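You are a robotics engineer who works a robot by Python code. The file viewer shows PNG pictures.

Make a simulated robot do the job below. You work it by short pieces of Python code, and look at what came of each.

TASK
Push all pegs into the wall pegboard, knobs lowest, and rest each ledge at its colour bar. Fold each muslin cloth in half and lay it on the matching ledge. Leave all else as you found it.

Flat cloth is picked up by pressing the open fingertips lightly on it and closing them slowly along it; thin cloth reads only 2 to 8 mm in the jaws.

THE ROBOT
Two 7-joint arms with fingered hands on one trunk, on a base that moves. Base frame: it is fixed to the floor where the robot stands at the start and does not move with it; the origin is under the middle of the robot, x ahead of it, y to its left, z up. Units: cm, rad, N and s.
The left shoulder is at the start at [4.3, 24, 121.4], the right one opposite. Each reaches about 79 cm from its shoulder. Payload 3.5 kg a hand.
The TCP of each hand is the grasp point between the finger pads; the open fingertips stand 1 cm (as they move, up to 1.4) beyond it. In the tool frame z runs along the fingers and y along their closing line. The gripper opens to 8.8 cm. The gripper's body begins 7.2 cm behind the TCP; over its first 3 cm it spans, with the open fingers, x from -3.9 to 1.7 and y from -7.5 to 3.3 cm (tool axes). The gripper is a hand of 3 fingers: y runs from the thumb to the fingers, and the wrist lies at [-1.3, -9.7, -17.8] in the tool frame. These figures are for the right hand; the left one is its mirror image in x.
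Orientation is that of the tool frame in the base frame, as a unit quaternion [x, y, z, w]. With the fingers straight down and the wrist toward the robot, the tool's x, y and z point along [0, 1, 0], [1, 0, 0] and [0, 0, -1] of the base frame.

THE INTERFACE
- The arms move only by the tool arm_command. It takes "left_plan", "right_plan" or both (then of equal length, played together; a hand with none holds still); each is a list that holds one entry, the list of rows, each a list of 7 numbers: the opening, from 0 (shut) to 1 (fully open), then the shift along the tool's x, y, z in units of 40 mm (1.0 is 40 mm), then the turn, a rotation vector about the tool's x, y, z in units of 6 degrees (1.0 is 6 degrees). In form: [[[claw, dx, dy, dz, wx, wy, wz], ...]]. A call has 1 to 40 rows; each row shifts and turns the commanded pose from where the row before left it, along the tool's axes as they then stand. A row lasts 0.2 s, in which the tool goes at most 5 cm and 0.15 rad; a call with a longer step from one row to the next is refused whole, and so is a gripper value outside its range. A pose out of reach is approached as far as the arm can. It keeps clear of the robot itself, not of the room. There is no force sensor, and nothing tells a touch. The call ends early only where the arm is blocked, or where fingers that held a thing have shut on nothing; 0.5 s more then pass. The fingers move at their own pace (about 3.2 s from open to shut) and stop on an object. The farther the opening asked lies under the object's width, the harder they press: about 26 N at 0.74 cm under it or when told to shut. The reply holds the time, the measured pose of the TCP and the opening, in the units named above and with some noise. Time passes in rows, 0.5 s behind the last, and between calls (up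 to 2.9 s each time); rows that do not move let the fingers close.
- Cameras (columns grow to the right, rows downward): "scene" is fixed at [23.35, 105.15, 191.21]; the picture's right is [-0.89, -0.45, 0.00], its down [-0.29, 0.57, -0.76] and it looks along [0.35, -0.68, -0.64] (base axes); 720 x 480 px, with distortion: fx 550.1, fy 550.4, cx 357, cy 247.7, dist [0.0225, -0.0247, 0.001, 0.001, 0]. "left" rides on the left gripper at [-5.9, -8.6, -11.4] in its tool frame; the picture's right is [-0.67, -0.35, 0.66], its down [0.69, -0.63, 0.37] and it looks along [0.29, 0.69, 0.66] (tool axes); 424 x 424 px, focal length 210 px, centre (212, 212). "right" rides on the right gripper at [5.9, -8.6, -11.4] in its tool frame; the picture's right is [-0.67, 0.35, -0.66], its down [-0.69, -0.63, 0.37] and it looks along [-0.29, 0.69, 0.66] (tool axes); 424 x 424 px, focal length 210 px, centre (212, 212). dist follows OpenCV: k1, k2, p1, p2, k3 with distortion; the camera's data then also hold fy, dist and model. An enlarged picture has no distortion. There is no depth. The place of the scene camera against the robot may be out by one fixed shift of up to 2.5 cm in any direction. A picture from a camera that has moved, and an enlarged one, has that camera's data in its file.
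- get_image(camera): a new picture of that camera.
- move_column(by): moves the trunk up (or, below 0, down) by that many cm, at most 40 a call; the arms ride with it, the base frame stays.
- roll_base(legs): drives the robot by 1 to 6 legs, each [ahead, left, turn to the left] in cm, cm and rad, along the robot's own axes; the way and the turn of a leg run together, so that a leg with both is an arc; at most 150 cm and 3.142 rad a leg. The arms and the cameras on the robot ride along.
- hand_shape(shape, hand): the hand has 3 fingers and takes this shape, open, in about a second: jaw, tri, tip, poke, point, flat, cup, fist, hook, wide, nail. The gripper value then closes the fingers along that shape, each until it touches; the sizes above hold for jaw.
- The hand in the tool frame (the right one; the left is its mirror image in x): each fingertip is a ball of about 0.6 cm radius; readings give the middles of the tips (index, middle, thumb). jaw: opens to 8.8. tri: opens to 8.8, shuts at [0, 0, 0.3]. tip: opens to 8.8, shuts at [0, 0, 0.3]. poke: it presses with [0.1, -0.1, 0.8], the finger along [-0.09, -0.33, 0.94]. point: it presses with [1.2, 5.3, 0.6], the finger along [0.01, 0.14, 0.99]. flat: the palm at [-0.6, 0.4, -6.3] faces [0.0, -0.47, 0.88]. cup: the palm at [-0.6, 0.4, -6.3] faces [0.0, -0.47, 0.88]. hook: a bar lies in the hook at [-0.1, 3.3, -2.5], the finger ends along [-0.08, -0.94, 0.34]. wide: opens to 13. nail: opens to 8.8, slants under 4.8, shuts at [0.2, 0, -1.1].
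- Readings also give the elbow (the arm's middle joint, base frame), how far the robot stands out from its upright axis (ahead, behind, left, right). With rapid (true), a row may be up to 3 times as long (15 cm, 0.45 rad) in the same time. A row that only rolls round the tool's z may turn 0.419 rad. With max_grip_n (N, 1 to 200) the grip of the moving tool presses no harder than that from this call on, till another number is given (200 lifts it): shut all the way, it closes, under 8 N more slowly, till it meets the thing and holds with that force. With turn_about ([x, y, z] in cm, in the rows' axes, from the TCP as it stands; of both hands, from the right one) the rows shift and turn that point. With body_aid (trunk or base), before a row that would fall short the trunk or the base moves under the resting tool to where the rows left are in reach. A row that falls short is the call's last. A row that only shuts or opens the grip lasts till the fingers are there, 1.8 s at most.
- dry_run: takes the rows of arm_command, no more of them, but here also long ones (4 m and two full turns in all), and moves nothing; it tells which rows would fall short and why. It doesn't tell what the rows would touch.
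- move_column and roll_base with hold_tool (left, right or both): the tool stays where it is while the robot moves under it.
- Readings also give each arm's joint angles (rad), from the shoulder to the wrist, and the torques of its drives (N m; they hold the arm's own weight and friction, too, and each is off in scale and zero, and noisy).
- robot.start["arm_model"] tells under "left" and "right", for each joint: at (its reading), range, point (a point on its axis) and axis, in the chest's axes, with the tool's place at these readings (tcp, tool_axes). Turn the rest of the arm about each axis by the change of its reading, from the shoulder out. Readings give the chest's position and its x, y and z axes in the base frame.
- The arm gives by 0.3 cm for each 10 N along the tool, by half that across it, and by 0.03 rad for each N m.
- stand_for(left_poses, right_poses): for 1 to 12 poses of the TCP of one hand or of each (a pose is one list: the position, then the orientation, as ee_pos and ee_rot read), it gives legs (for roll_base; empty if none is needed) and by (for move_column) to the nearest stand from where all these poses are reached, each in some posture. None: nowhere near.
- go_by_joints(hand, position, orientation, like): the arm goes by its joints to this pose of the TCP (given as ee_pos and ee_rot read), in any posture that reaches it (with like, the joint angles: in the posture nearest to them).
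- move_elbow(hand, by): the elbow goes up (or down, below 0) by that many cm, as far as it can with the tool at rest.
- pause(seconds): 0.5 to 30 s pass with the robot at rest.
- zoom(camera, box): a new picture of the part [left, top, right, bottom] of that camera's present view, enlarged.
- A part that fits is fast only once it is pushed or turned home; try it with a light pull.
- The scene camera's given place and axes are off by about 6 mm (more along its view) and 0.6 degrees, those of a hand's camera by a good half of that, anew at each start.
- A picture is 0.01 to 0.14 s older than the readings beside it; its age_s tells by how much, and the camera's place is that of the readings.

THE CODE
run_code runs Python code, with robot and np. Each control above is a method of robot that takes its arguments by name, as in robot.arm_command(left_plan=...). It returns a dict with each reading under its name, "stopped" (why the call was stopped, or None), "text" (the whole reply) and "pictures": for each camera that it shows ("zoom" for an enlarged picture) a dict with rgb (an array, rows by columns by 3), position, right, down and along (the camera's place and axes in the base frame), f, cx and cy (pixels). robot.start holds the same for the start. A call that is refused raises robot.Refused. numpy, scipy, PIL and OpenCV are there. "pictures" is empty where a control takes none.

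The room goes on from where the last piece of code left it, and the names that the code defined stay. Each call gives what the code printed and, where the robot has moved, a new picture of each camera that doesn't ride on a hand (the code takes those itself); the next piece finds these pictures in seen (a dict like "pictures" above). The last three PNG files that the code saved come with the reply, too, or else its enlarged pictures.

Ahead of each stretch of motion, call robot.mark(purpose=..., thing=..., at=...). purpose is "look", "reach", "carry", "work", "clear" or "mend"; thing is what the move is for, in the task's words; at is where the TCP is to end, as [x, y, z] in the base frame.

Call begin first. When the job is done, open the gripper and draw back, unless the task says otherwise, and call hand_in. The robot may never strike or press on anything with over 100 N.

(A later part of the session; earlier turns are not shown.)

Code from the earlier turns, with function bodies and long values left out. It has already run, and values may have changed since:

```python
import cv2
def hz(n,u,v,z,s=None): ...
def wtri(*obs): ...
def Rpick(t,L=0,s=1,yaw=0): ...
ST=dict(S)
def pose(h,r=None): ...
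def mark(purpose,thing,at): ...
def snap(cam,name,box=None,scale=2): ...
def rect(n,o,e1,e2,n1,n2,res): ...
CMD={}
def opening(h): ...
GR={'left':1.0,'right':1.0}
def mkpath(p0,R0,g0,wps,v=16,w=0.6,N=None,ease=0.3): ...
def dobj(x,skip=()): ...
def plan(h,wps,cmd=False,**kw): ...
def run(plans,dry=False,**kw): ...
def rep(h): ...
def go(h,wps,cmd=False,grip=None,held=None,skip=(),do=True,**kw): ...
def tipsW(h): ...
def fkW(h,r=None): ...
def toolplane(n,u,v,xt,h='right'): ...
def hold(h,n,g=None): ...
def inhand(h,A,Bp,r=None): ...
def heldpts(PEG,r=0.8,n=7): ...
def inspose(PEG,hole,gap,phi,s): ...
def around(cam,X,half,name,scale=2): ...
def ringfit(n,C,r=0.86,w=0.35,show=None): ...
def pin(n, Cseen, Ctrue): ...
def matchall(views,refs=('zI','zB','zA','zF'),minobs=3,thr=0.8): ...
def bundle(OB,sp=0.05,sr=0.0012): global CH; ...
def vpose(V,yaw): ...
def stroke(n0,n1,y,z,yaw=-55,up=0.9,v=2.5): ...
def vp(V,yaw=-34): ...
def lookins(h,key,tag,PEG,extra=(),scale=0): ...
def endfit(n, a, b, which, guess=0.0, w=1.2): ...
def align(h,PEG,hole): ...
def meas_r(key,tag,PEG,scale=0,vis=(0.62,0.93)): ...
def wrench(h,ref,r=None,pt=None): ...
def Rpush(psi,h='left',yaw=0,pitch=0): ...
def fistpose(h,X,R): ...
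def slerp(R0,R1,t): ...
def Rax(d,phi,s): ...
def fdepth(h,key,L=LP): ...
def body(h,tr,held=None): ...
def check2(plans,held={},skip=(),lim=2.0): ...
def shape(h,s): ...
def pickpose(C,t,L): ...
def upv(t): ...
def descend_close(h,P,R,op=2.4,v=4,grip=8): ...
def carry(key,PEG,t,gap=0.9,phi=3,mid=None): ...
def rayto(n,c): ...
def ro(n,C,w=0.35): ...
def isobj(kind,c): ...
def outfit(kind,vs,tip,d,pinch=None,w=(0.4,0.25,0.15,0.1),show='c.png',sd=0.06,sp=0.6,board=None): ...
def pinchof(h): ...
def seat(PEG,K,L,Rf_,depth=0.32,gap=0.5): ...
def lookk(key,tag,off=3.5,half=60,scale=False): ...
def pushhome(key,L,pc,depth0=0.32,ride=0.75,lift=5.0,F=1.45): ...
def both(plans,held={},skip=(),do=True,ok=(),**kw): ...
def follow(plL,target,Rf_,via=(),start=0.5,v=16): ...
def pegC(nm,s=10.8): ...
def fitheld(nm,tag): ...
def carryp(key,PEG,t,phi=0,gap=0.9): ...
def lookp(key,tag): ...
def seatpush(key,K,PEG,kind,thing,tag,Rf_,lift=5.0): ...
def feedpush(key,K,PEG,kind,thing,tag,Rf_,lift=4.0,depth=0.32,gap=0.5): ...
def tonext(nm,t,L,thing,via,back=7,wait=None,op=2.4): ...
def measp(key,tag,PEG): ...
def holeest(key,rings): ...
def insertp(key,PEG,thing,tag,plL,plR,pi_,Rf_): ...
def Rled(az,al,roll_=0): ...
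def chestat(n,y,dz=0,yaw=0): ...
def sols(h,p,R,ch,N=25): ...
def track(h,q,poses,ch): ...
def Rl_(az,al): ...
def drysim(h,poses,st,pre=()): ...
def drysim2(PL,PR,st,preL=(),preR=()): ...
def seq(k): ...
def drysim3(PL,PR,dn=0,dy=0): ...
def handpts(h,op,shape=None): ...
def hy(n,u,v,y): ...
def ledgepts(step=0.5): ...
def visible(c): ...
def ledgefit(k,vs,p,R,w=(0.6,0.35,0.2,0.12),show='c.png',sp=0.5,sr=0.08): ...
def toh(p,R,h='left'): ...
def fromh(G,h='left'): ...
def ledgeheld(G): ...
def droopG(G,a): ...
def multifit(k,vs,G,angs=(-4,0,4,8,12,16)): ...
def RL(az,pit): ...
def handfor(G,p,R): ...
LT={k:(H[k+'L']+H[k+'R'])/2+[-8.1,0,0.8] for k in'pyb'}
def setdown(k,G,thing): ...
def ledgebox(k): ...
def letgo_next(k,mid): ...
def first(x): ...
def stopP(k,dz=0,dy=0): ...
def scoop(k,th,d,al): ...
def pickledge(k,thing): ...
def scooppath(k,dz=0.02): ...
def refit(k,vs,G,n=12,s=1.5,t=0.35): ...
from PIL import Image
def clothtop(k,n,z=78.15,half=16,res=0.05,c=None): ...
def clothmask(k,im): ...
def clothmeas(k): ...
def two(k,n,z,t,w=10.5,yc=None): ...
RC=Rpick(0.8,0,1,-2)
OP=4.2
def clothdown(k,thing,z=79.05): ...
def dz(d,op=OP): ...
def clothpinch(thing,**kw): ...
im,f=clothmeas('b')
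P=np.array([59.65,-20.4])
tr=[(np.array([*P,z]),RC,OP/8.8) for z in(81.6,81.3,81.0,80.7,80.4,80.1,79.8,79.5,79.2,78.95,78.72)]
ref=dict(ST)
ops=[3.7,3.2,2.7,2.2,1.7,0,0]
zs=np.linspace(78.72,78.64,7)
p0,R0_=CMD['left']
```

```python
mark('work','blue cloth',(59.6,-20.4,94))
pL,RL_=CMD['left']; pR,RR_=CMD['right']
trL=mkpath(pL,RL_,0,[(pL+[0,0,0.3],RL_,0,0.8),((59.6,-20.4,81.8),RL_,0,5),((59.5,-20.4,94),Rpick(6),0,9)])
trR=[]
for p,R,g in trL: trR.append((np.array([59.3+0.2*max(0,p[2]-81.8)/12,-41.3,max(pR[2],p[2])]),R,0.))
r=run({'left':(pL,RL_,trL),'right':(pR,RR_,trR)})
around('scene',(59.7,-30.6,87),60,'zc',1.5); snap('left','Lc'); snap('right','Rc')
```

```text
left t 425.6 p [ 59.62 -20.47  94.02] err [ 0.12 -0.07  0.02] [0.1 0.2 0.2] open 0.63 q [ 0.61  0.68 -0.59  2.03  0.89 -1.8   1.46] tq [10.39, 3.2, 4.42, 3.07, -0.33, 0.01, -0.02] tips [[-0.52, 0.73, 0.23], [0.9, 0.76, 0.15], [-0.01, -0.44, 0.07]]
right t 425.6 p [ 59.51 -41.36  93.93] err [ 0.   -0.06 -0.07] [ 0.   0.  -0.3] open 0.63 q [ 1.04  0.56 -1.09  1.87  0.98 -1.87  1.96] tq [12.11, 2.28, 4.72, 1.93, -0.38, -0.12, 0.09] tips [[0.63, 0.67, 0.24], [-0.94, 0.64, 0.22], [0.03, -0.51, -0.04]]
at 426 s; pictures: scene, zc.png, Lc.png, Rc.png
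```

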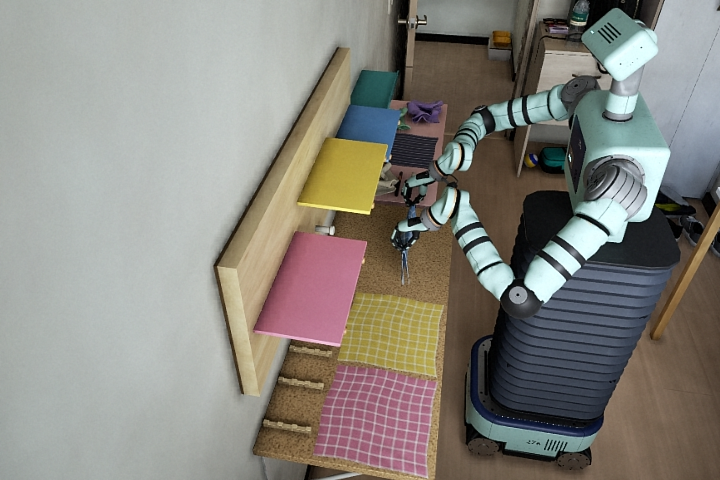

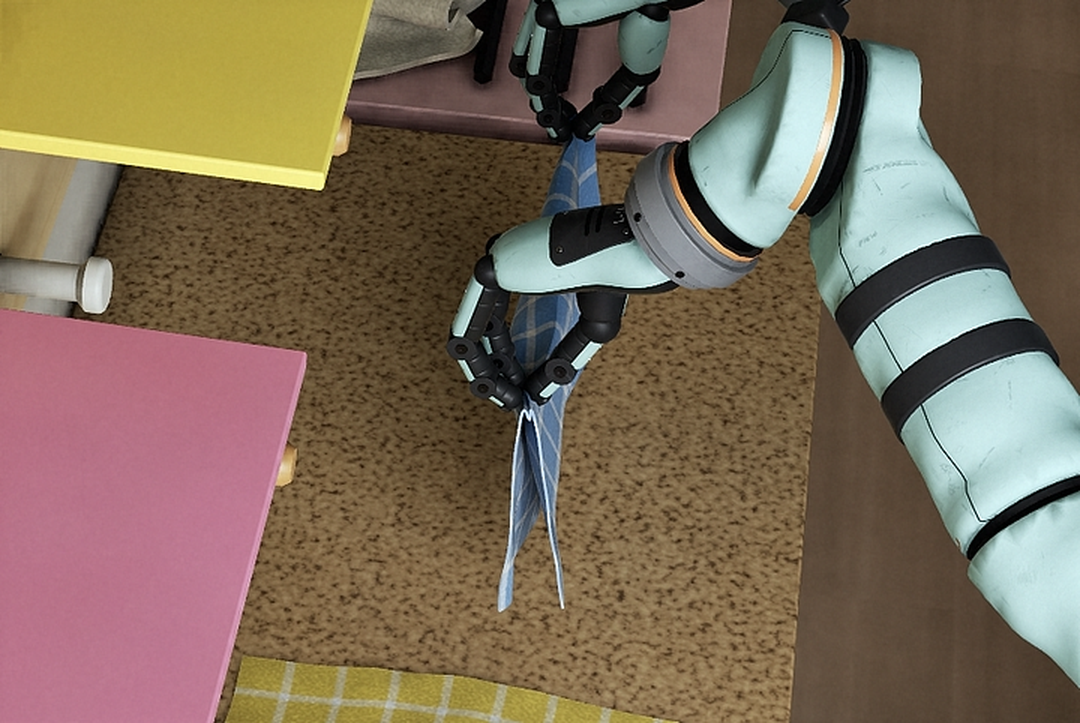

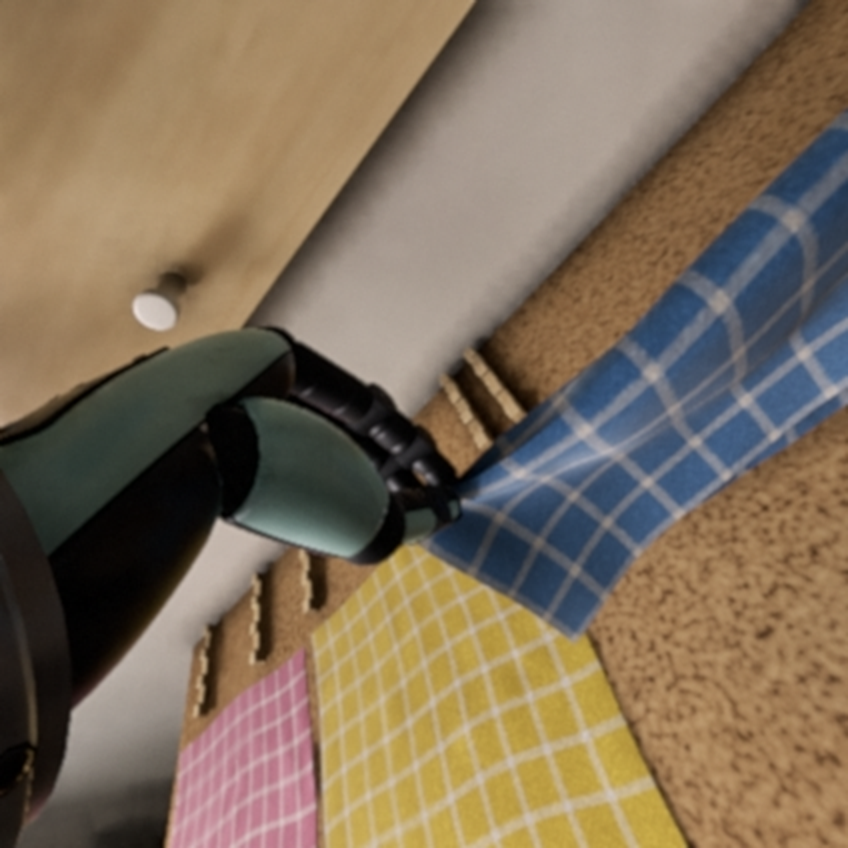

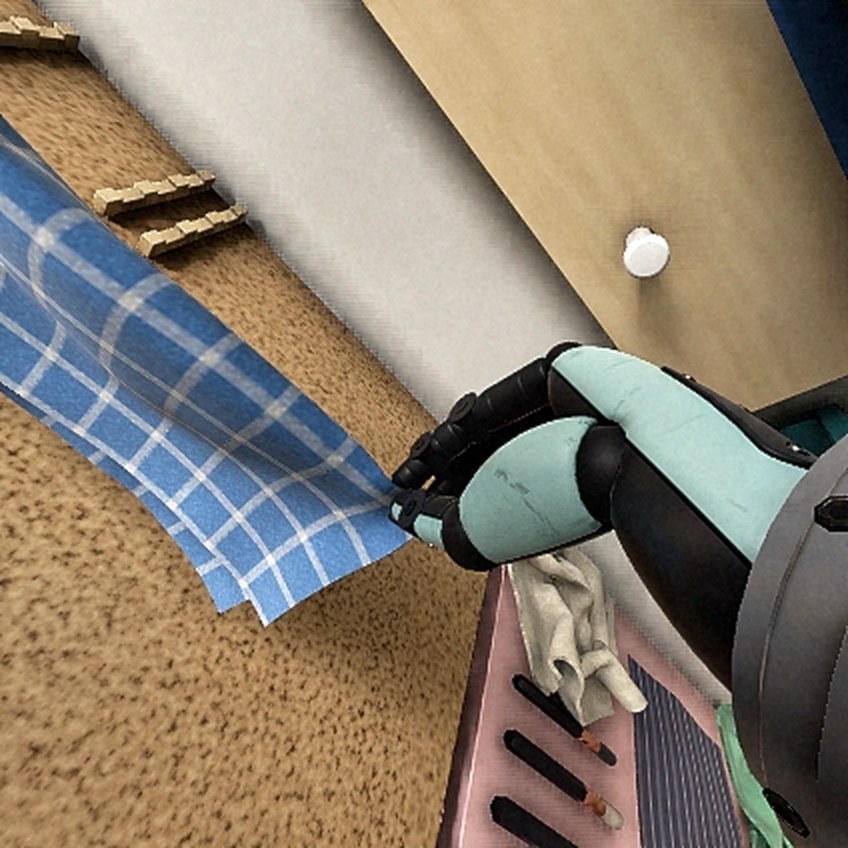

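```python
def twoplan(ws,w=10.55,g=0.0,v=14,cmd=True):
    out={}
    for N in(0,1):
        for h,s in(('left',1),('right',-1)):
            p0,R0_=CMD[h] if cmd else pose(h)
            out[h]=(p0,R0_,mkpath(p0,R0_,GR[h],[((n,y+s*w,z),Rpick(t),o,vv) for n,y,z,t,o,vv in ws],N=None if N==0 else Nn))
        Nn=max(len(o[2]) for o in out.values())
    return out
def laycloth(k,thing,do=True):
    y0=(CMD['left'][0][1]+CMD['right'][0][1])/2; y1=LT[k][1]; zt_=LT[k][2]+0.8; z0=CMD['left'][0][2]; dn=LT[k][0]-73.92
    ws=[(59.5,y0+0.6*(y1-y0),z0+0.55*(zt_-z0),18,0,14),(60.8,y1,zt_+1.5,30,0,14),(64,y1,zt_+3.9,34,0,10),(72,y1,zt_+3.4,35,0,8),(79.05+dn,y1,zt_+2.0,35,0,6)]
    pls=twoplan(ws); mark('carry',thing,pls['left'][2][-1][0]); return both(pls,do=do)
r=laycloth('b','blue cloth')
around('scene',LT['b']+[0,0,1],50,'zc',1.5); snap('left','Lc'); snap('right','Rc')
```

```text
left rows 25 ikerr 0.00 step 0.10 q [ 1.39  0.44 -0.81  1.32  0.6  -1.43  1.45] elb [ 45. -11. 118.] near: {('thumb', 'Lb'): (0.91, 24)}
right rows 25 ikerr 0.00 step 0.07 q [ 1.28  0.84 -0.82  1.53  0.74 -1.24  1.36] elb [ 41. -76. 119.] near: {('thumb', 'Lb'): (0.91, 24)}
arms: {}
dry: ok
left t 432.8 p [ 79.11 -34.12 117.54] err [ 0.06 -0.07 -0.06] [ 0.   0.1 -0.2] open 0.63 q [ 1.36  0.42 -0.76  1.34  0.58 -1.45  1.43] tq [15.01, 4.0, 5.12, 2.02, -0.48, 0.01, -0.02] tips [[-0.52, 0.73, 0.23], [0.9, 0.76, 0.15], [-0.01, -0.44, 0.07]]
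right t 432.8 p [ 79.01 -55.31 117.55] err [-0.04 -0.16 -0.05] [ 0.1 -0.1 -0. ] open 0.59 q [ 1.27  0.85 -0.82  1.55  0.75 -1.25  1.37] tq [14.73, 5.11, 5.64, 1.26, -0.38, 0.04, 0.11] tips [[0.59, 0.65, 0.3], [-0.94, 0.64, 0.22], [0.03, -0.51, -0.04]]
at 433 s; pictures: scene, zc.png, Lc.png, Rc.png
```

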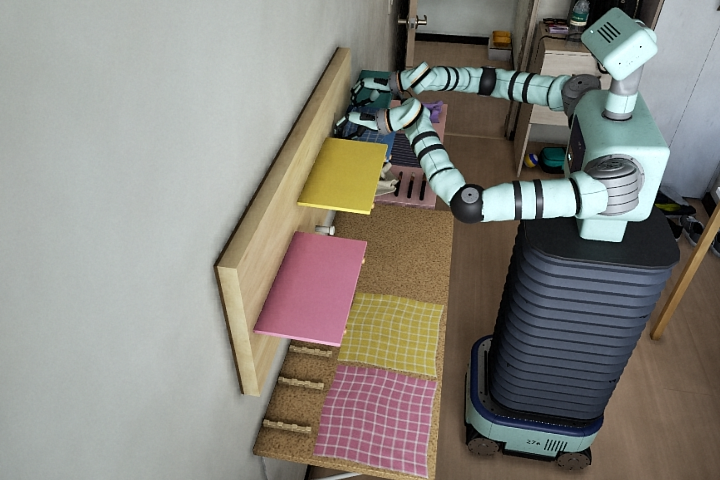

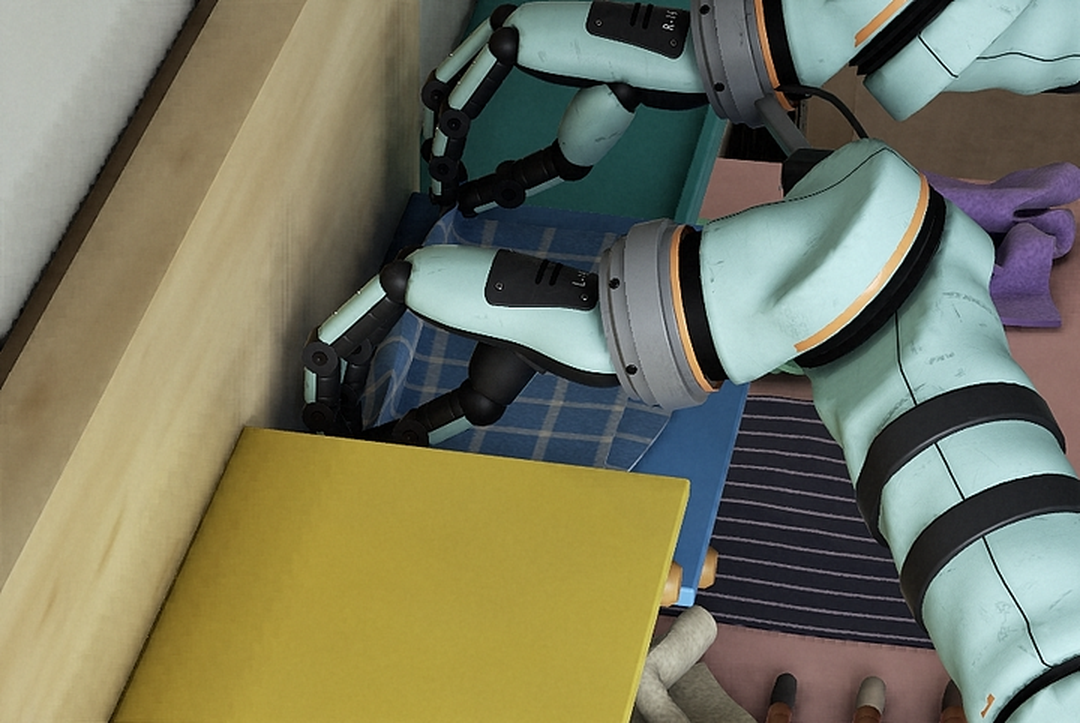

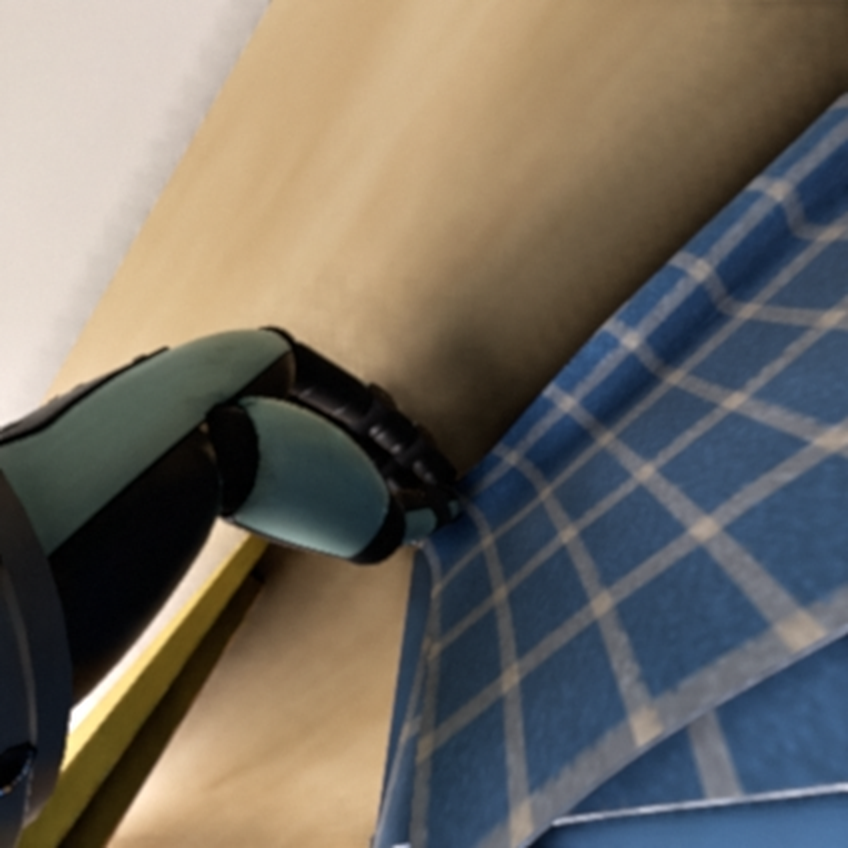

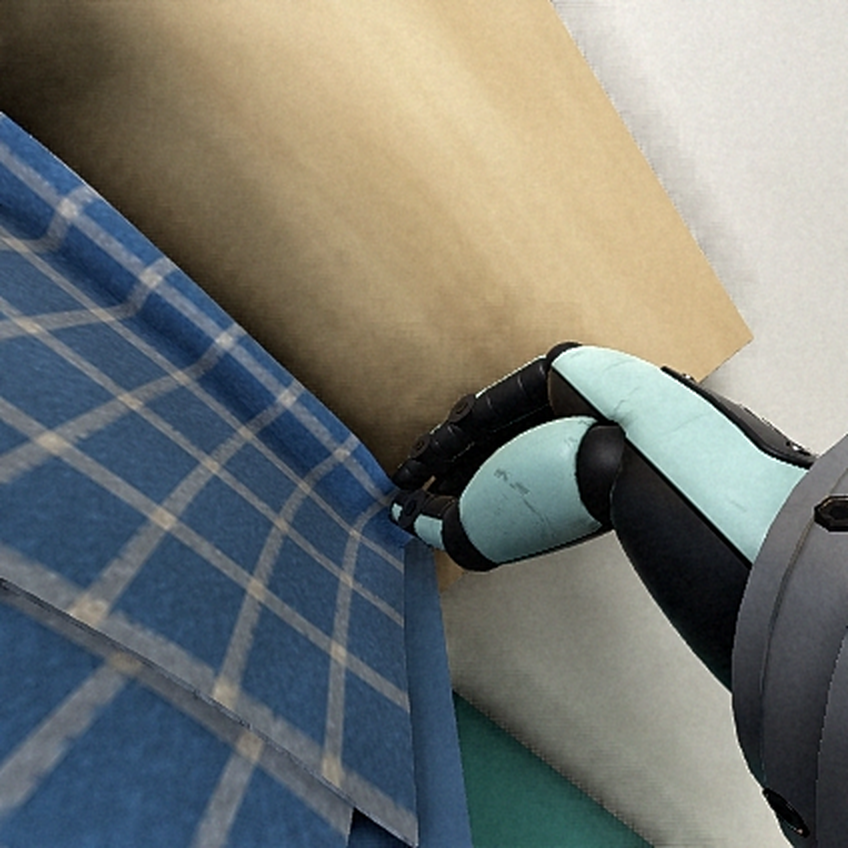

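```python
def ledgetop(k,names,dz=0.95,res=0.04):
    T=LT[k]; ims=[]
    for n in names:
        im=rect(n,(83,T[1]+16,T[2]+dz),(0,-1,0),(-1,0,0),int(32/res),int(20/res),res).copy()
        im=np.clip((im/255.)**0.75*255,0,255).astype(np.uint8)
        for x in range(64,83,2): v=int((83-x)/res); cv2.line(im,(0,v),(12,v),(255,255,255),1); cv2.putText(im,str(x),(14,v+4),0,0.4,(255,255,255))
        for y in range(int(T[1])-14,int(T[1])+15,2): u=int((T[1]+16-y)/res); cv2.line(im,(u,488),(u,500),(255,255,255),1); cv2.putText(im,str(y),(u-12,484),0,0.35,(255,255,255))
        a=(int(1.5/res),int((83-T[0]-7.9)/res)); b=(int(30.5/res),int((83-T[0]+7.9)/res)); cv2.rectangle(im,a,b,(0,255,0),1); ims.append(im)
    Image.fromarray(np.vstack([np.hstack(ims[:2]),np.hstack([ims[2],ims[2]*0])]) if len(ims)==3 else np.hstack(ims)).save('c.png')
ledgetop('b',['Lc','Rc','zc'])
```

```text
at 433 s; pictures: c.png
```

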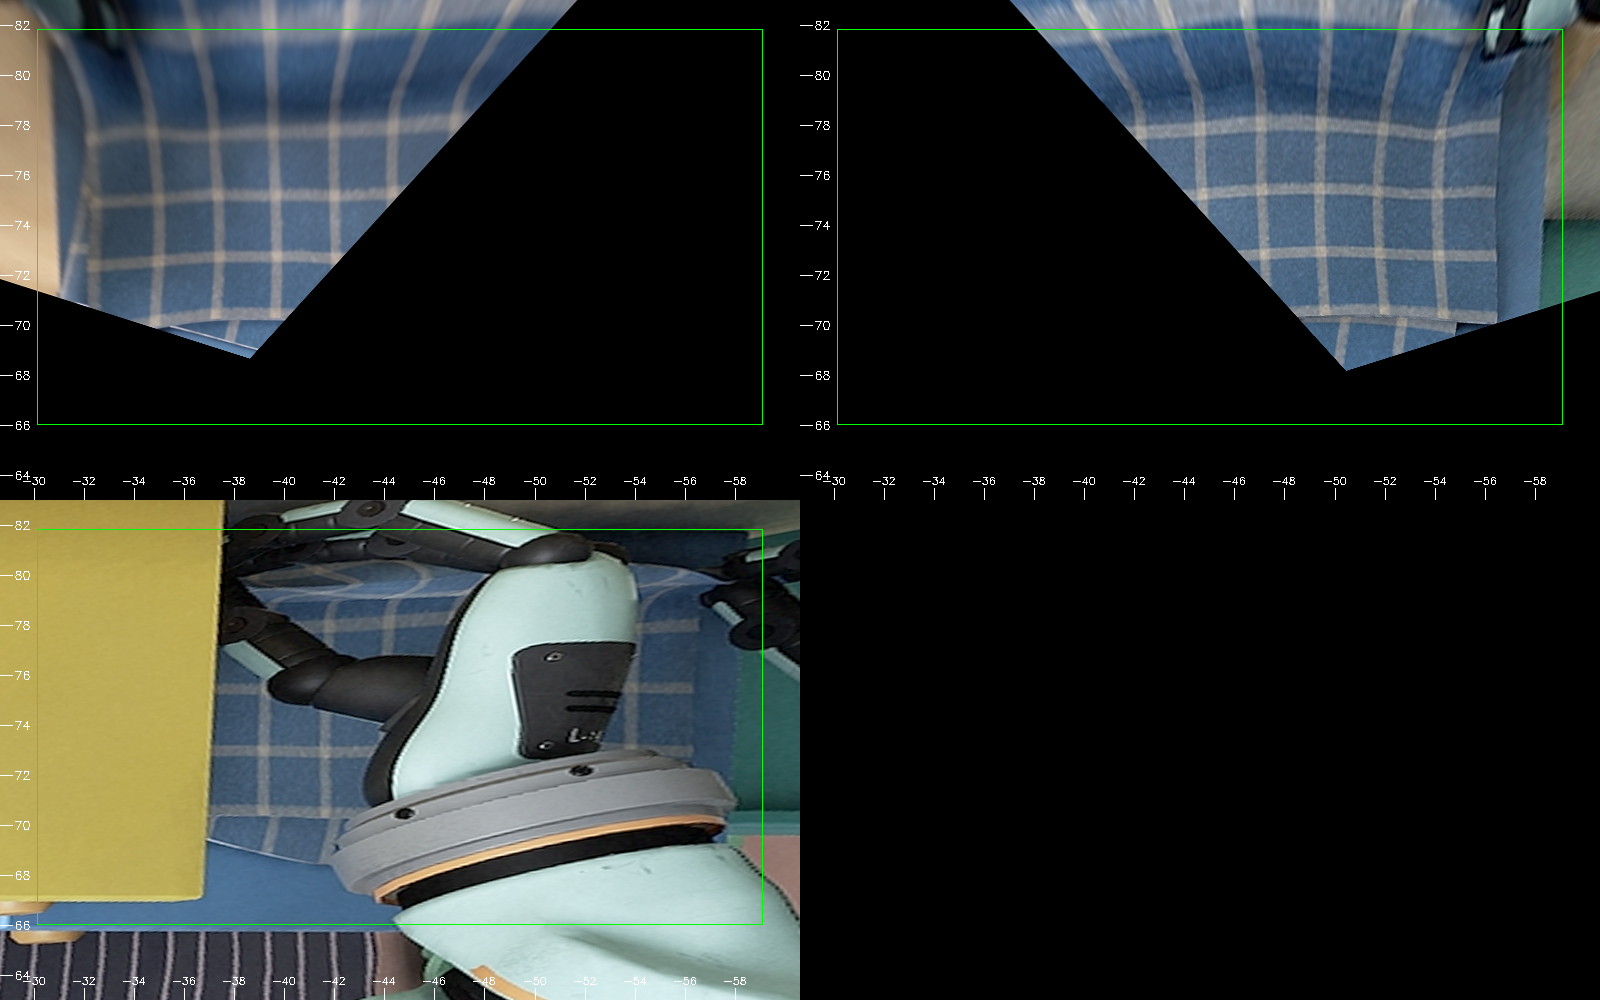

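```python
def releasecloth(k,thing):
    n0=CMD['left'][0][0]; y1=LT[k][1]; z0=CMD['left'][0][2]; op=2.0
    pls={}
    for h in('left','right'):
        p0,R0_=CMD[h]; a=p0+[-0.15,0,0.2]
        tr=[(a,R0_,op/8.8),(a,R0_,op/8.8),(a,R0_,op/8.8)]
        tr+=mkpath(a,R0_,op/8.8,[(p0+[-0.6,0,2.6],R0_,op,5),(p0+[-5,0,5],R0_,op,10),(p0+[-12,0,5.5],R0_,op,14),((61,p0[1],z0+3.5),Rpick(32),3,12)],N=14)
        pls[h]=(p0,R0_,tr)
    mark('clear',thing,pls['left'][2][-1][0]); r=both(pls)
    around('scene',LT[k]+[0,0,1],45,'zc',1.5); snap('left','Lc'); snap('right','Rc',None,0); ledgetop(k,['Lc','Rc','zc']); return r
r=releasecloth('b','blue cloth')
```

```text
left rows 17 ikerr 0.00 step 0.12 q [ 1.19  0.34 -0.56  2.06  1.01 -2.45  1.82] elb [ 43. -11. 112.] near: {('thumb', 'Lb'): (0.54, 2), ('mpip', 'board'): (0.5, 2)}
right rows 17 ikerr 0.00 step 0.10 q [ 1.21  1.12 -0.69  2.27  1.19 -1.88  1.82] elb [ 36. -83. 122.] near: {('thumb', 'Lb'): (0.54, 2), ('mpip', 'board'): (0.5, 2)}
arms: {}
dry: ok
left t 436.7 p [ 61.12 -34.16 121.08] err [ 0.12 -0.11 -0.02] [ 0.1 -0.  -0.1] open 2.7 q [ 1.19  0.33 -0.55  2.06  1.   -2.46  1.81] tq [12.69, 1.88, 4.26, 1.11, -0.31, -0.18, -0.03] tips [[-0.49, 2.12, 0.39], [0.97, 2.11, 0.25], [0.03, -2.02, 0.32]]
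right t 436.7 p [ 60.95 -55.35 121.03] err [-0.05 -0.2  -0.07] [ 0.2 -0.1  0. ] open 2.85 q [ 1.23  1.14 -0.7   2.28  1.19 -1.86  1.83] tq [10.89, 5.0, 4.94, -0.54, -0.35, -0.05, 0.09] tips [[0.53, 2.2, 0.29], [-0.9, 2.11, 0.3], [0.0, -2.17, 0.29]]
at 437 s; pictures: scene, zc.png, Lc.png, c.png
```

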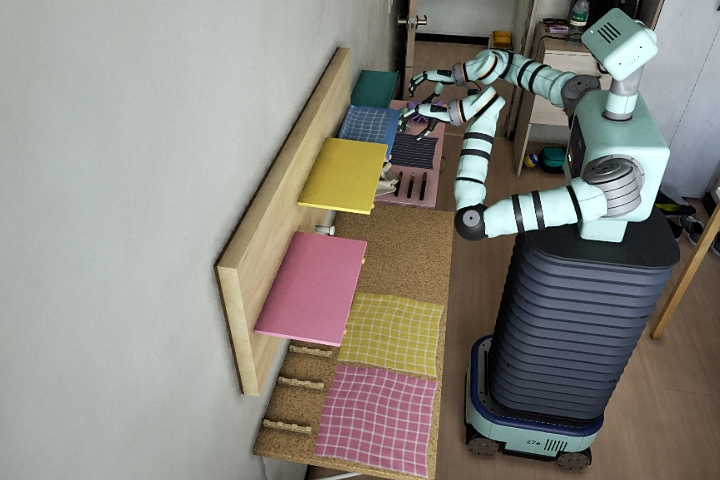

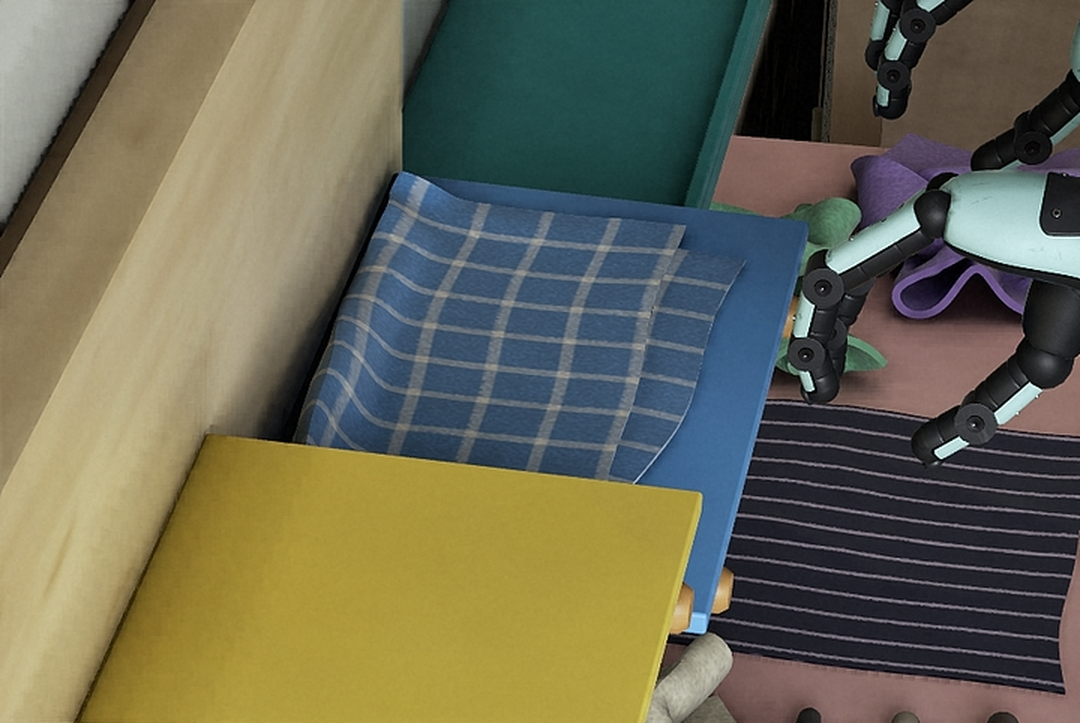

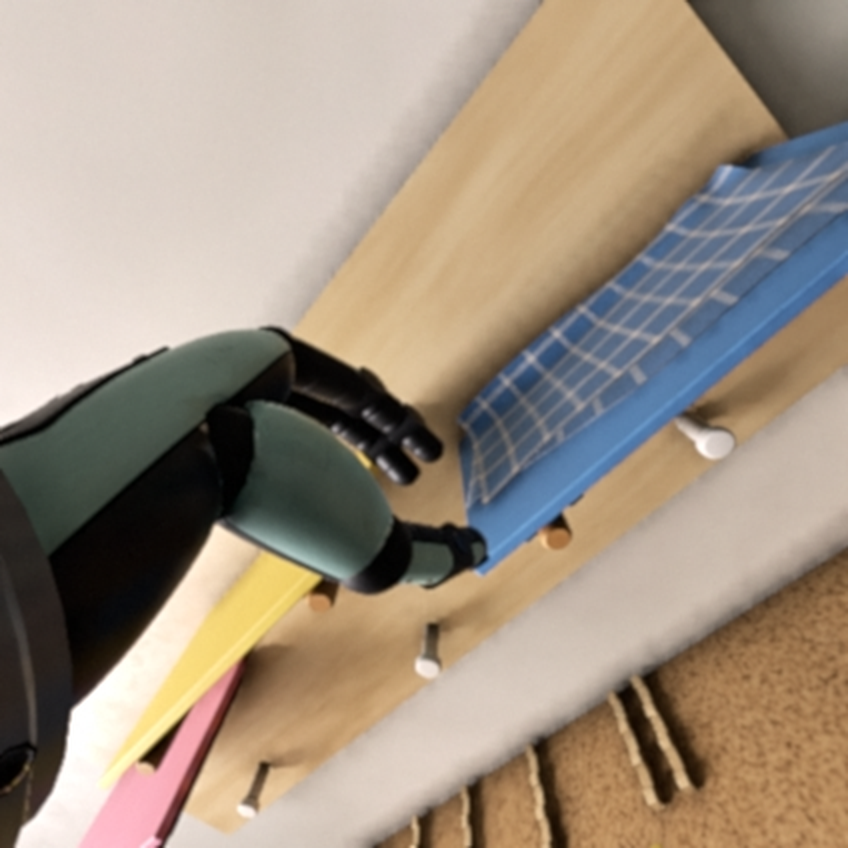

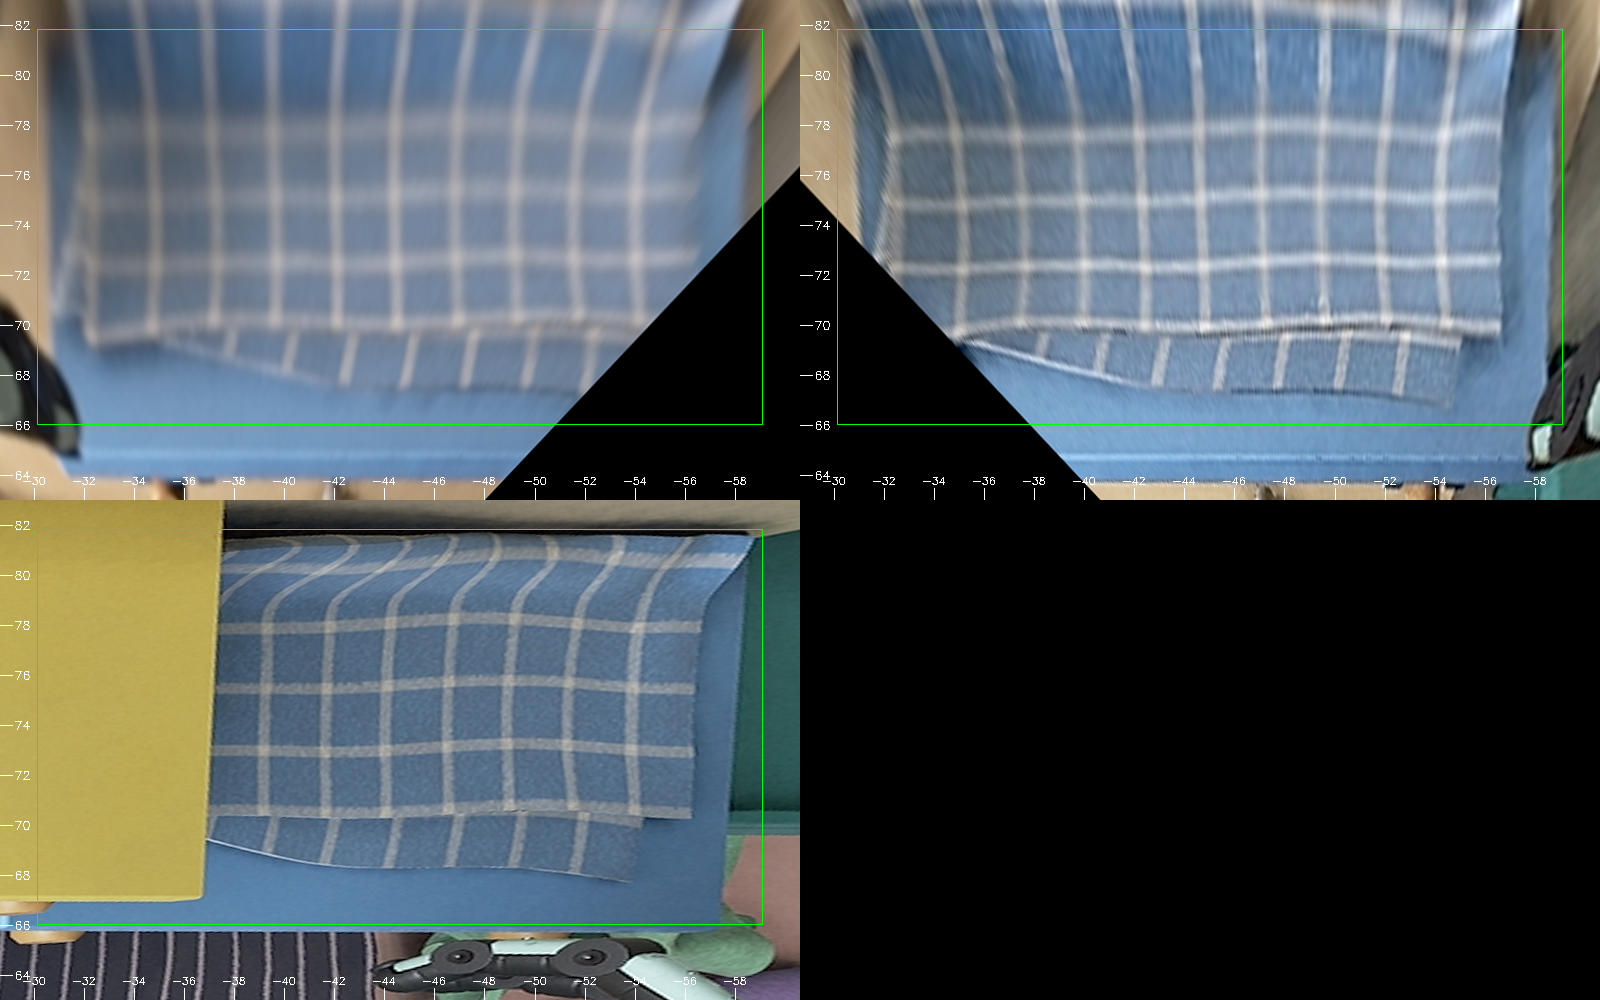

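```python
around('right',(69,-55,115.5),45,'Rz',2); around('scene',(69.5,-54,115.5),14,'zz',1.5)
p,R=ledgefit('b',['zc','Lc','Rc'],LT['b']+[0,0,-0.3],RL(0,-2.5),w=(0.5,0.3,0.18,0.1),show=None,sr=0.03); print(p+R@np.array([-7.9,0,0.78]),p+R@np.array([7.9,0,0.78]))
LF={'b':(p,R)}
```

```text
ledge [ 73.82 -44.51 114.71] rot [ 0.9 -3.  -0. ] [173, 175, 176] inl 0.90
[ 65.895 -44.516 115.08 ] [ 81.673 -44.526 115.9  ]
at 437 s; pictures: Rz.png, zz.png
```

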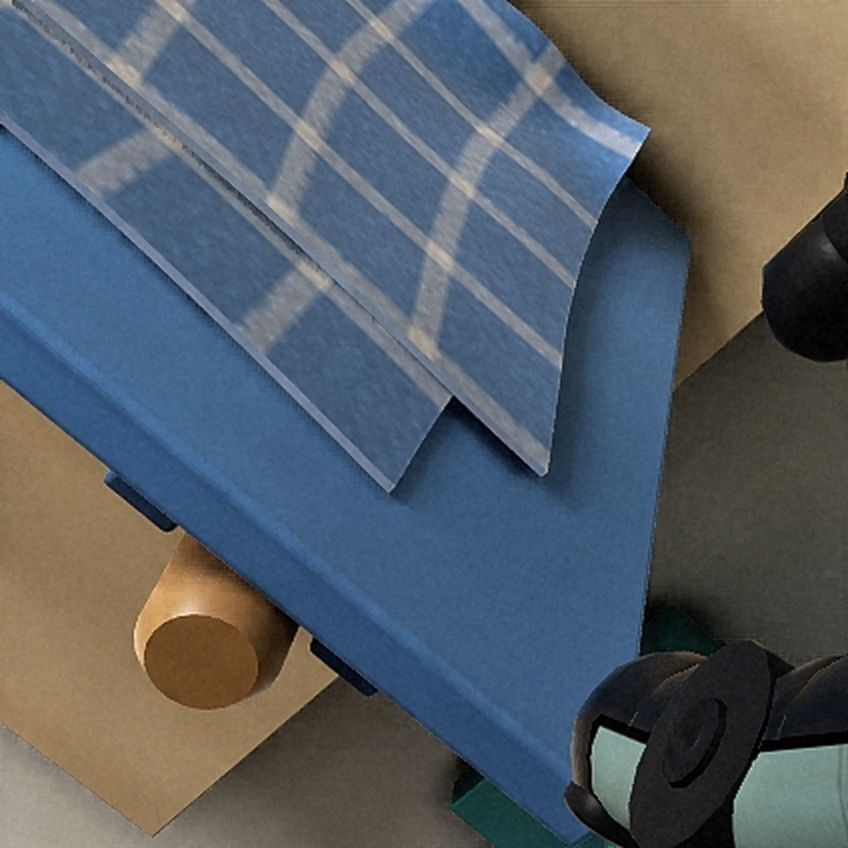

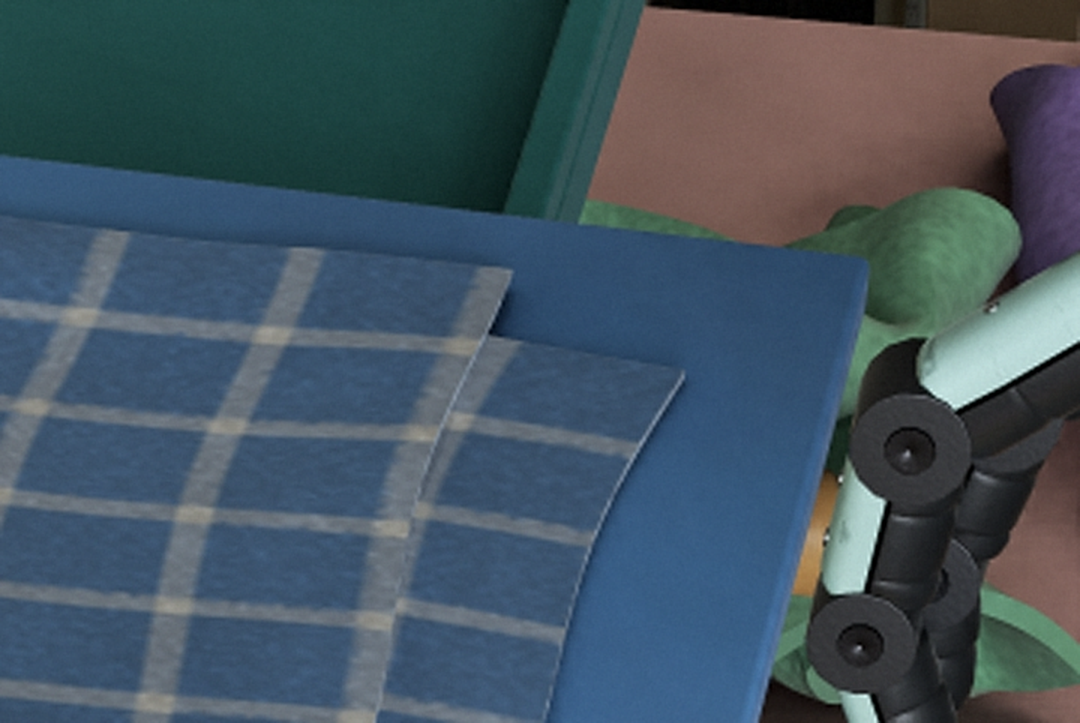

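```python
print('top corner',wtri(('zz',513,270),('Rz',548,472)),'bottom corner',wtri(('zz',685,373),('Rz',392,491)))
around('scene',LT['p'],70,'zg',0); ledgefit('p',['zg','Lc'],LT['p']+[0,0,-0.2],RL(0,-2),w=(0.5,0.3,0.15,0.1),sp=0.1,sr=0.03,show='c.png')
around('scene',LT['y'],60,'zg2',0); ledgefit('y',['zg2','Lc'],LT['y']+[0,0,-0.2],RL(0,-2),w=(0.5,0.3,0.15,0.1),sp=0.1,sr=0.03,show=None)
```

```text
top corner (array([ 70.355, -56.869, 115.439]), [0.02, 0.02]) bottom corner (array([ 67.875, -54.984, 115.142]), [0.0, 0.0])
ledge [ 74.12  18.56 114.62] rot [ 0.5 -2.2 -0.1] [264, 153] inl 0.93
ledge [ 73.97 -12.73 120.7 ] rot [ 0.3 -1.7 -0. ] [270, 132] inl 0.87
at 437 s; pictures: c.png
```

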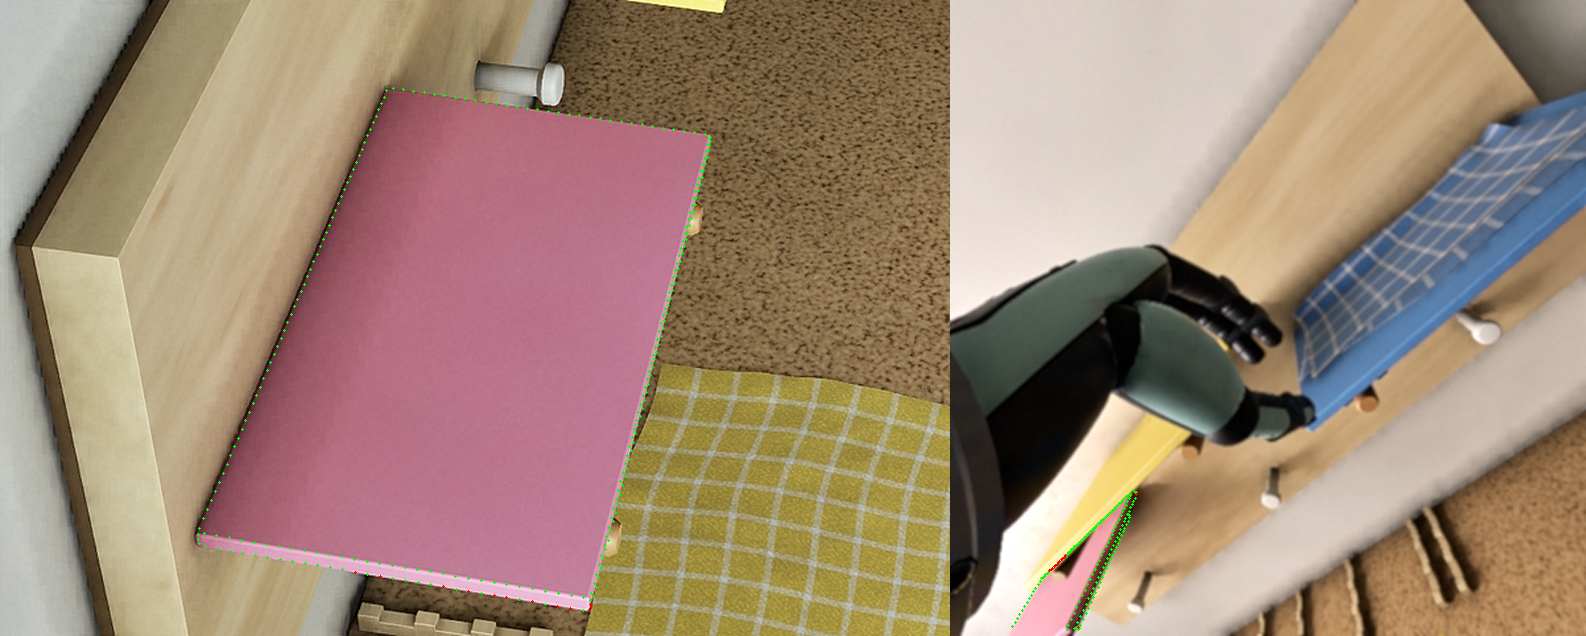

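```python
Rt_=Rpick(20); TB=np.array([0,-2.17,0.29]); tp=lambda n,y,z:np.array([n,y,z])-Rt_@TB; g=GR['right']
ref=dict(ST); p0,R0_=pose('right')
tr=mkpath(p0,R0_,g,[(tp(68,-55.8,119.3),Rt_,None,12),(tp(71.6,-56.05,117.2),Rt_,None,7),(tp(71.6,-56.05,115.78),Rt_,None,2.5)])
tr+=mkpath(tr[-1][0],Rt_,g,[(tp(69.3,-55.25,115.64),Rt_,None,2)])
mark('mend','blue cloth',tr[-1][0])
r=both({'right':(p0,R0_,tr)},ok=[('thumb','Lb'),('thip','Lb')]); print(wrench('right',ref)[0],tipsW('right'))
around('scene',LT['b']+[0,0,1],45,'zc',1.5); around('right',(69,-55,115.5),90,'Rz',2)
```

```text
right rows 20 ikerr 0.00 step 0.13 q [ 1.28  0.93 -0.77  1.75  1.18 -1.63  1.46] elb [ 40. -78. 120.] near: {('thumb', 'Lb'): (-0.43, 19), ('thip', 'Lb'): (0.5, 19), ('thumb', 'bR'): (0.51, 19), ('idx', 'Lb'): (0.98, 19), ('mid', 'Lb'): (0.98, 19)}
arms: {}
dry: ok
right t 441.0 p [ 71.17 -55.21 116.84] err [-0.07  0.04  0.19] [-0.2  0.3  0.1] open 2.92 q [ 1.28  0.93 -0.76  1.76  1.19 -1.65  1.46] tq [10.31, 3.44, 3.08, 0.07, 0.48, 0.07, 0.04] tips [[0.53, 2.2, 0.29], [-0.9, 2.11, 0.3], [-0.05, -2.09, 0.25]]
[-2.8  1.2 -3.1] [[ 73.341 -54.677 117.309]
 [ 73.262 -56.107 117.273]
 [ 69.291 -55.269 115.899]]
at 441 s; pictures: scene, zc.png, Rz.png
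```

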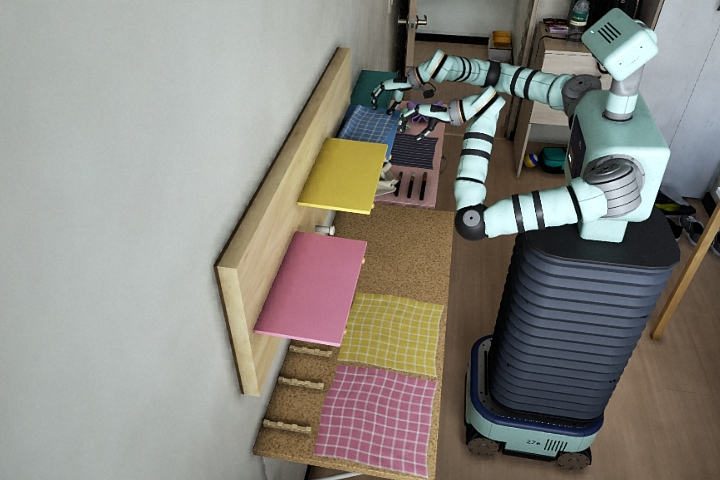

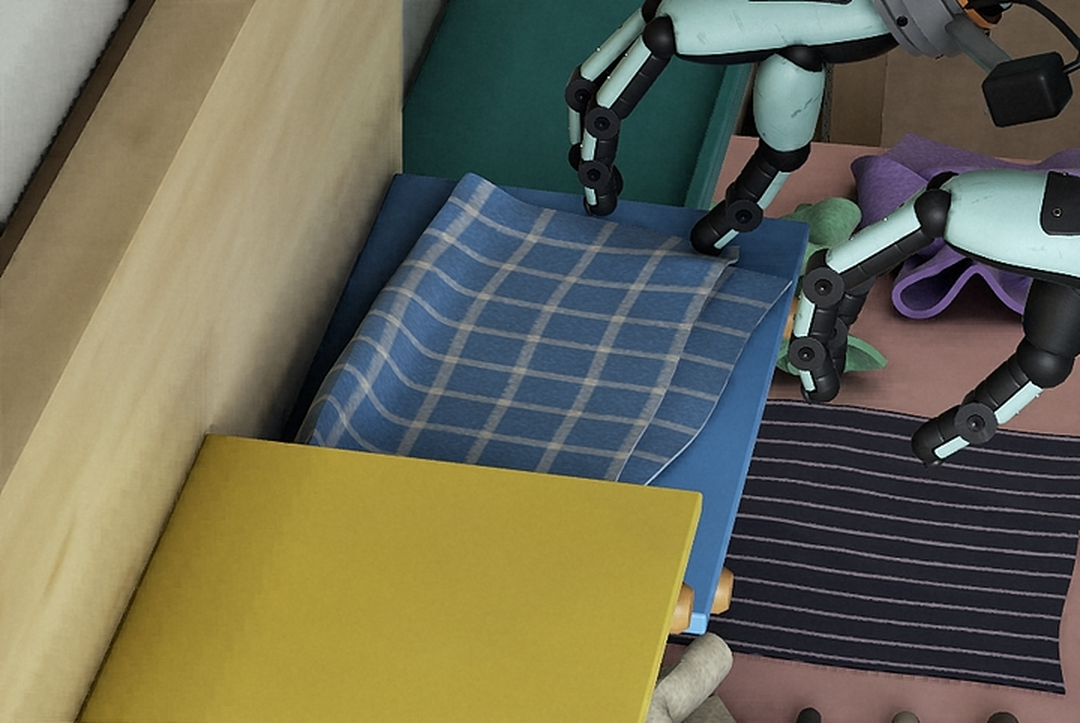

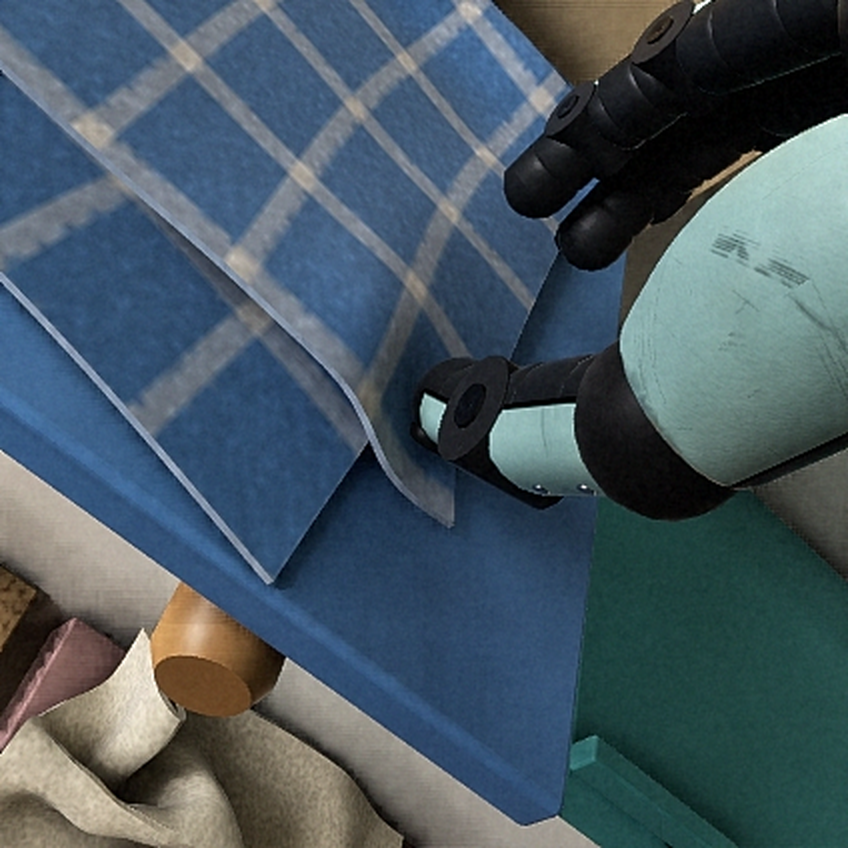

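```python
RtR=Rpick(20,28,1); RtL=Rpick(20,30,-1); TBL=np.array([0.03,-2.05,0.3])
tpR=lambda n,y,z,R:np.array([n,y,z])-R@TB; tpL=lambda n,y,z:np.array([n,y,z])-RtL@TBL
p0,R0_=CMD['right']; ts=np.linspace(0,1,13)[1:]; ts=0.5-0.5*np.cos(np.pi*ts); trR=[]
for s in ts:
    R=slerp(Rt_,RtR,s); trR.append((tpR(69.3+2.3*s,-55.25-0.85*s,115.70+0.13*s,R),R,GR['right']))
plL=plan('left',[(tpL(63,-42,120.5),slerp(pose('left')[1],RtL,0.6),None,12),(tpL(68.8,-49.5,118),RtL,None,8)],N=14)
mark('mend','blue cloth',trR[-1][0])
r=both({'right':(p0,R0_,trR),'left':(plL[0],plL[1],[(plL[0],plL[1],GR['left'])]*3+plL[2])},ok=[('thumb','Lb'),('thip','Lb')]); print(wrench('right',ref)[0],tipsW('right'))
around('scene',(71,-50,115.5),28,'zc',1.5); around('right',(69,-54,115.5),90,'Rz',2); around('left',(69,-51,115.5),90,'Lz',2)
```

```text
left rows 17 ikerr 0.00 step 0.11 q [ 1.38  0.21 -0.63  1.37  0.83 -1.43  1.6 ] elb [ 44. -17. 116.] near: {}
right rows 12 ikerr 0.00 step 0.07 q [ 1.08  0.96 -0.55  1.6   1.33 -1.09  1.12] elb [ 37. -81. 117.] near: {('thip', 'Lb'): (0.52, 11), ('thumb', 'Lb'): (-0.37, 0), ('thumb', 'bR'): (0.57, 0), ('mid', 'Lb'): (0.78, 11)}
arms: {}
dry: ok
right t 444.7 p [ 73.54 -56.34 116.88] err [-0.01 -0.11  0.07] [-0.3  0.3 -0.3] open 2.92 q [ 1.09  0.97 -0.55  1.61  1.33 -1.12  1.14] tq [11.93, 5.66, 3.67, 1.36, 0.04, 0.07, 0.05] tips [[0.53, 2.2, 0.29], [-0.9, 2.11, 0.3], [-0.05, -2.09, 0.25]]
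left t 444.7 p [ 70.66 -49.36 118.96] err [0.03 0.02 0.  ] [ 0.1  0.  -0. ] open 2.7 q [ 1.38  0.21 -0.63  1.39  0.84 -1.44  1.61] tq [14.5, 2.08, 4.61, 2.69, -0.38, 0.21, 0.03] tips [[-0.49, 2.12, 0.39], [0.97, 2.11, 0.25], [0.03, -2.02, 0.32]]
[-3.7  0.5  0.5] [[ 75.614 -55.746 117.612]
 [ 75.751 -57.008 116.948]
 [ 71.652 -56.262 115.945]]
at 445 s; pictures: scene, zc.png, Rz.png, Lz.png
```

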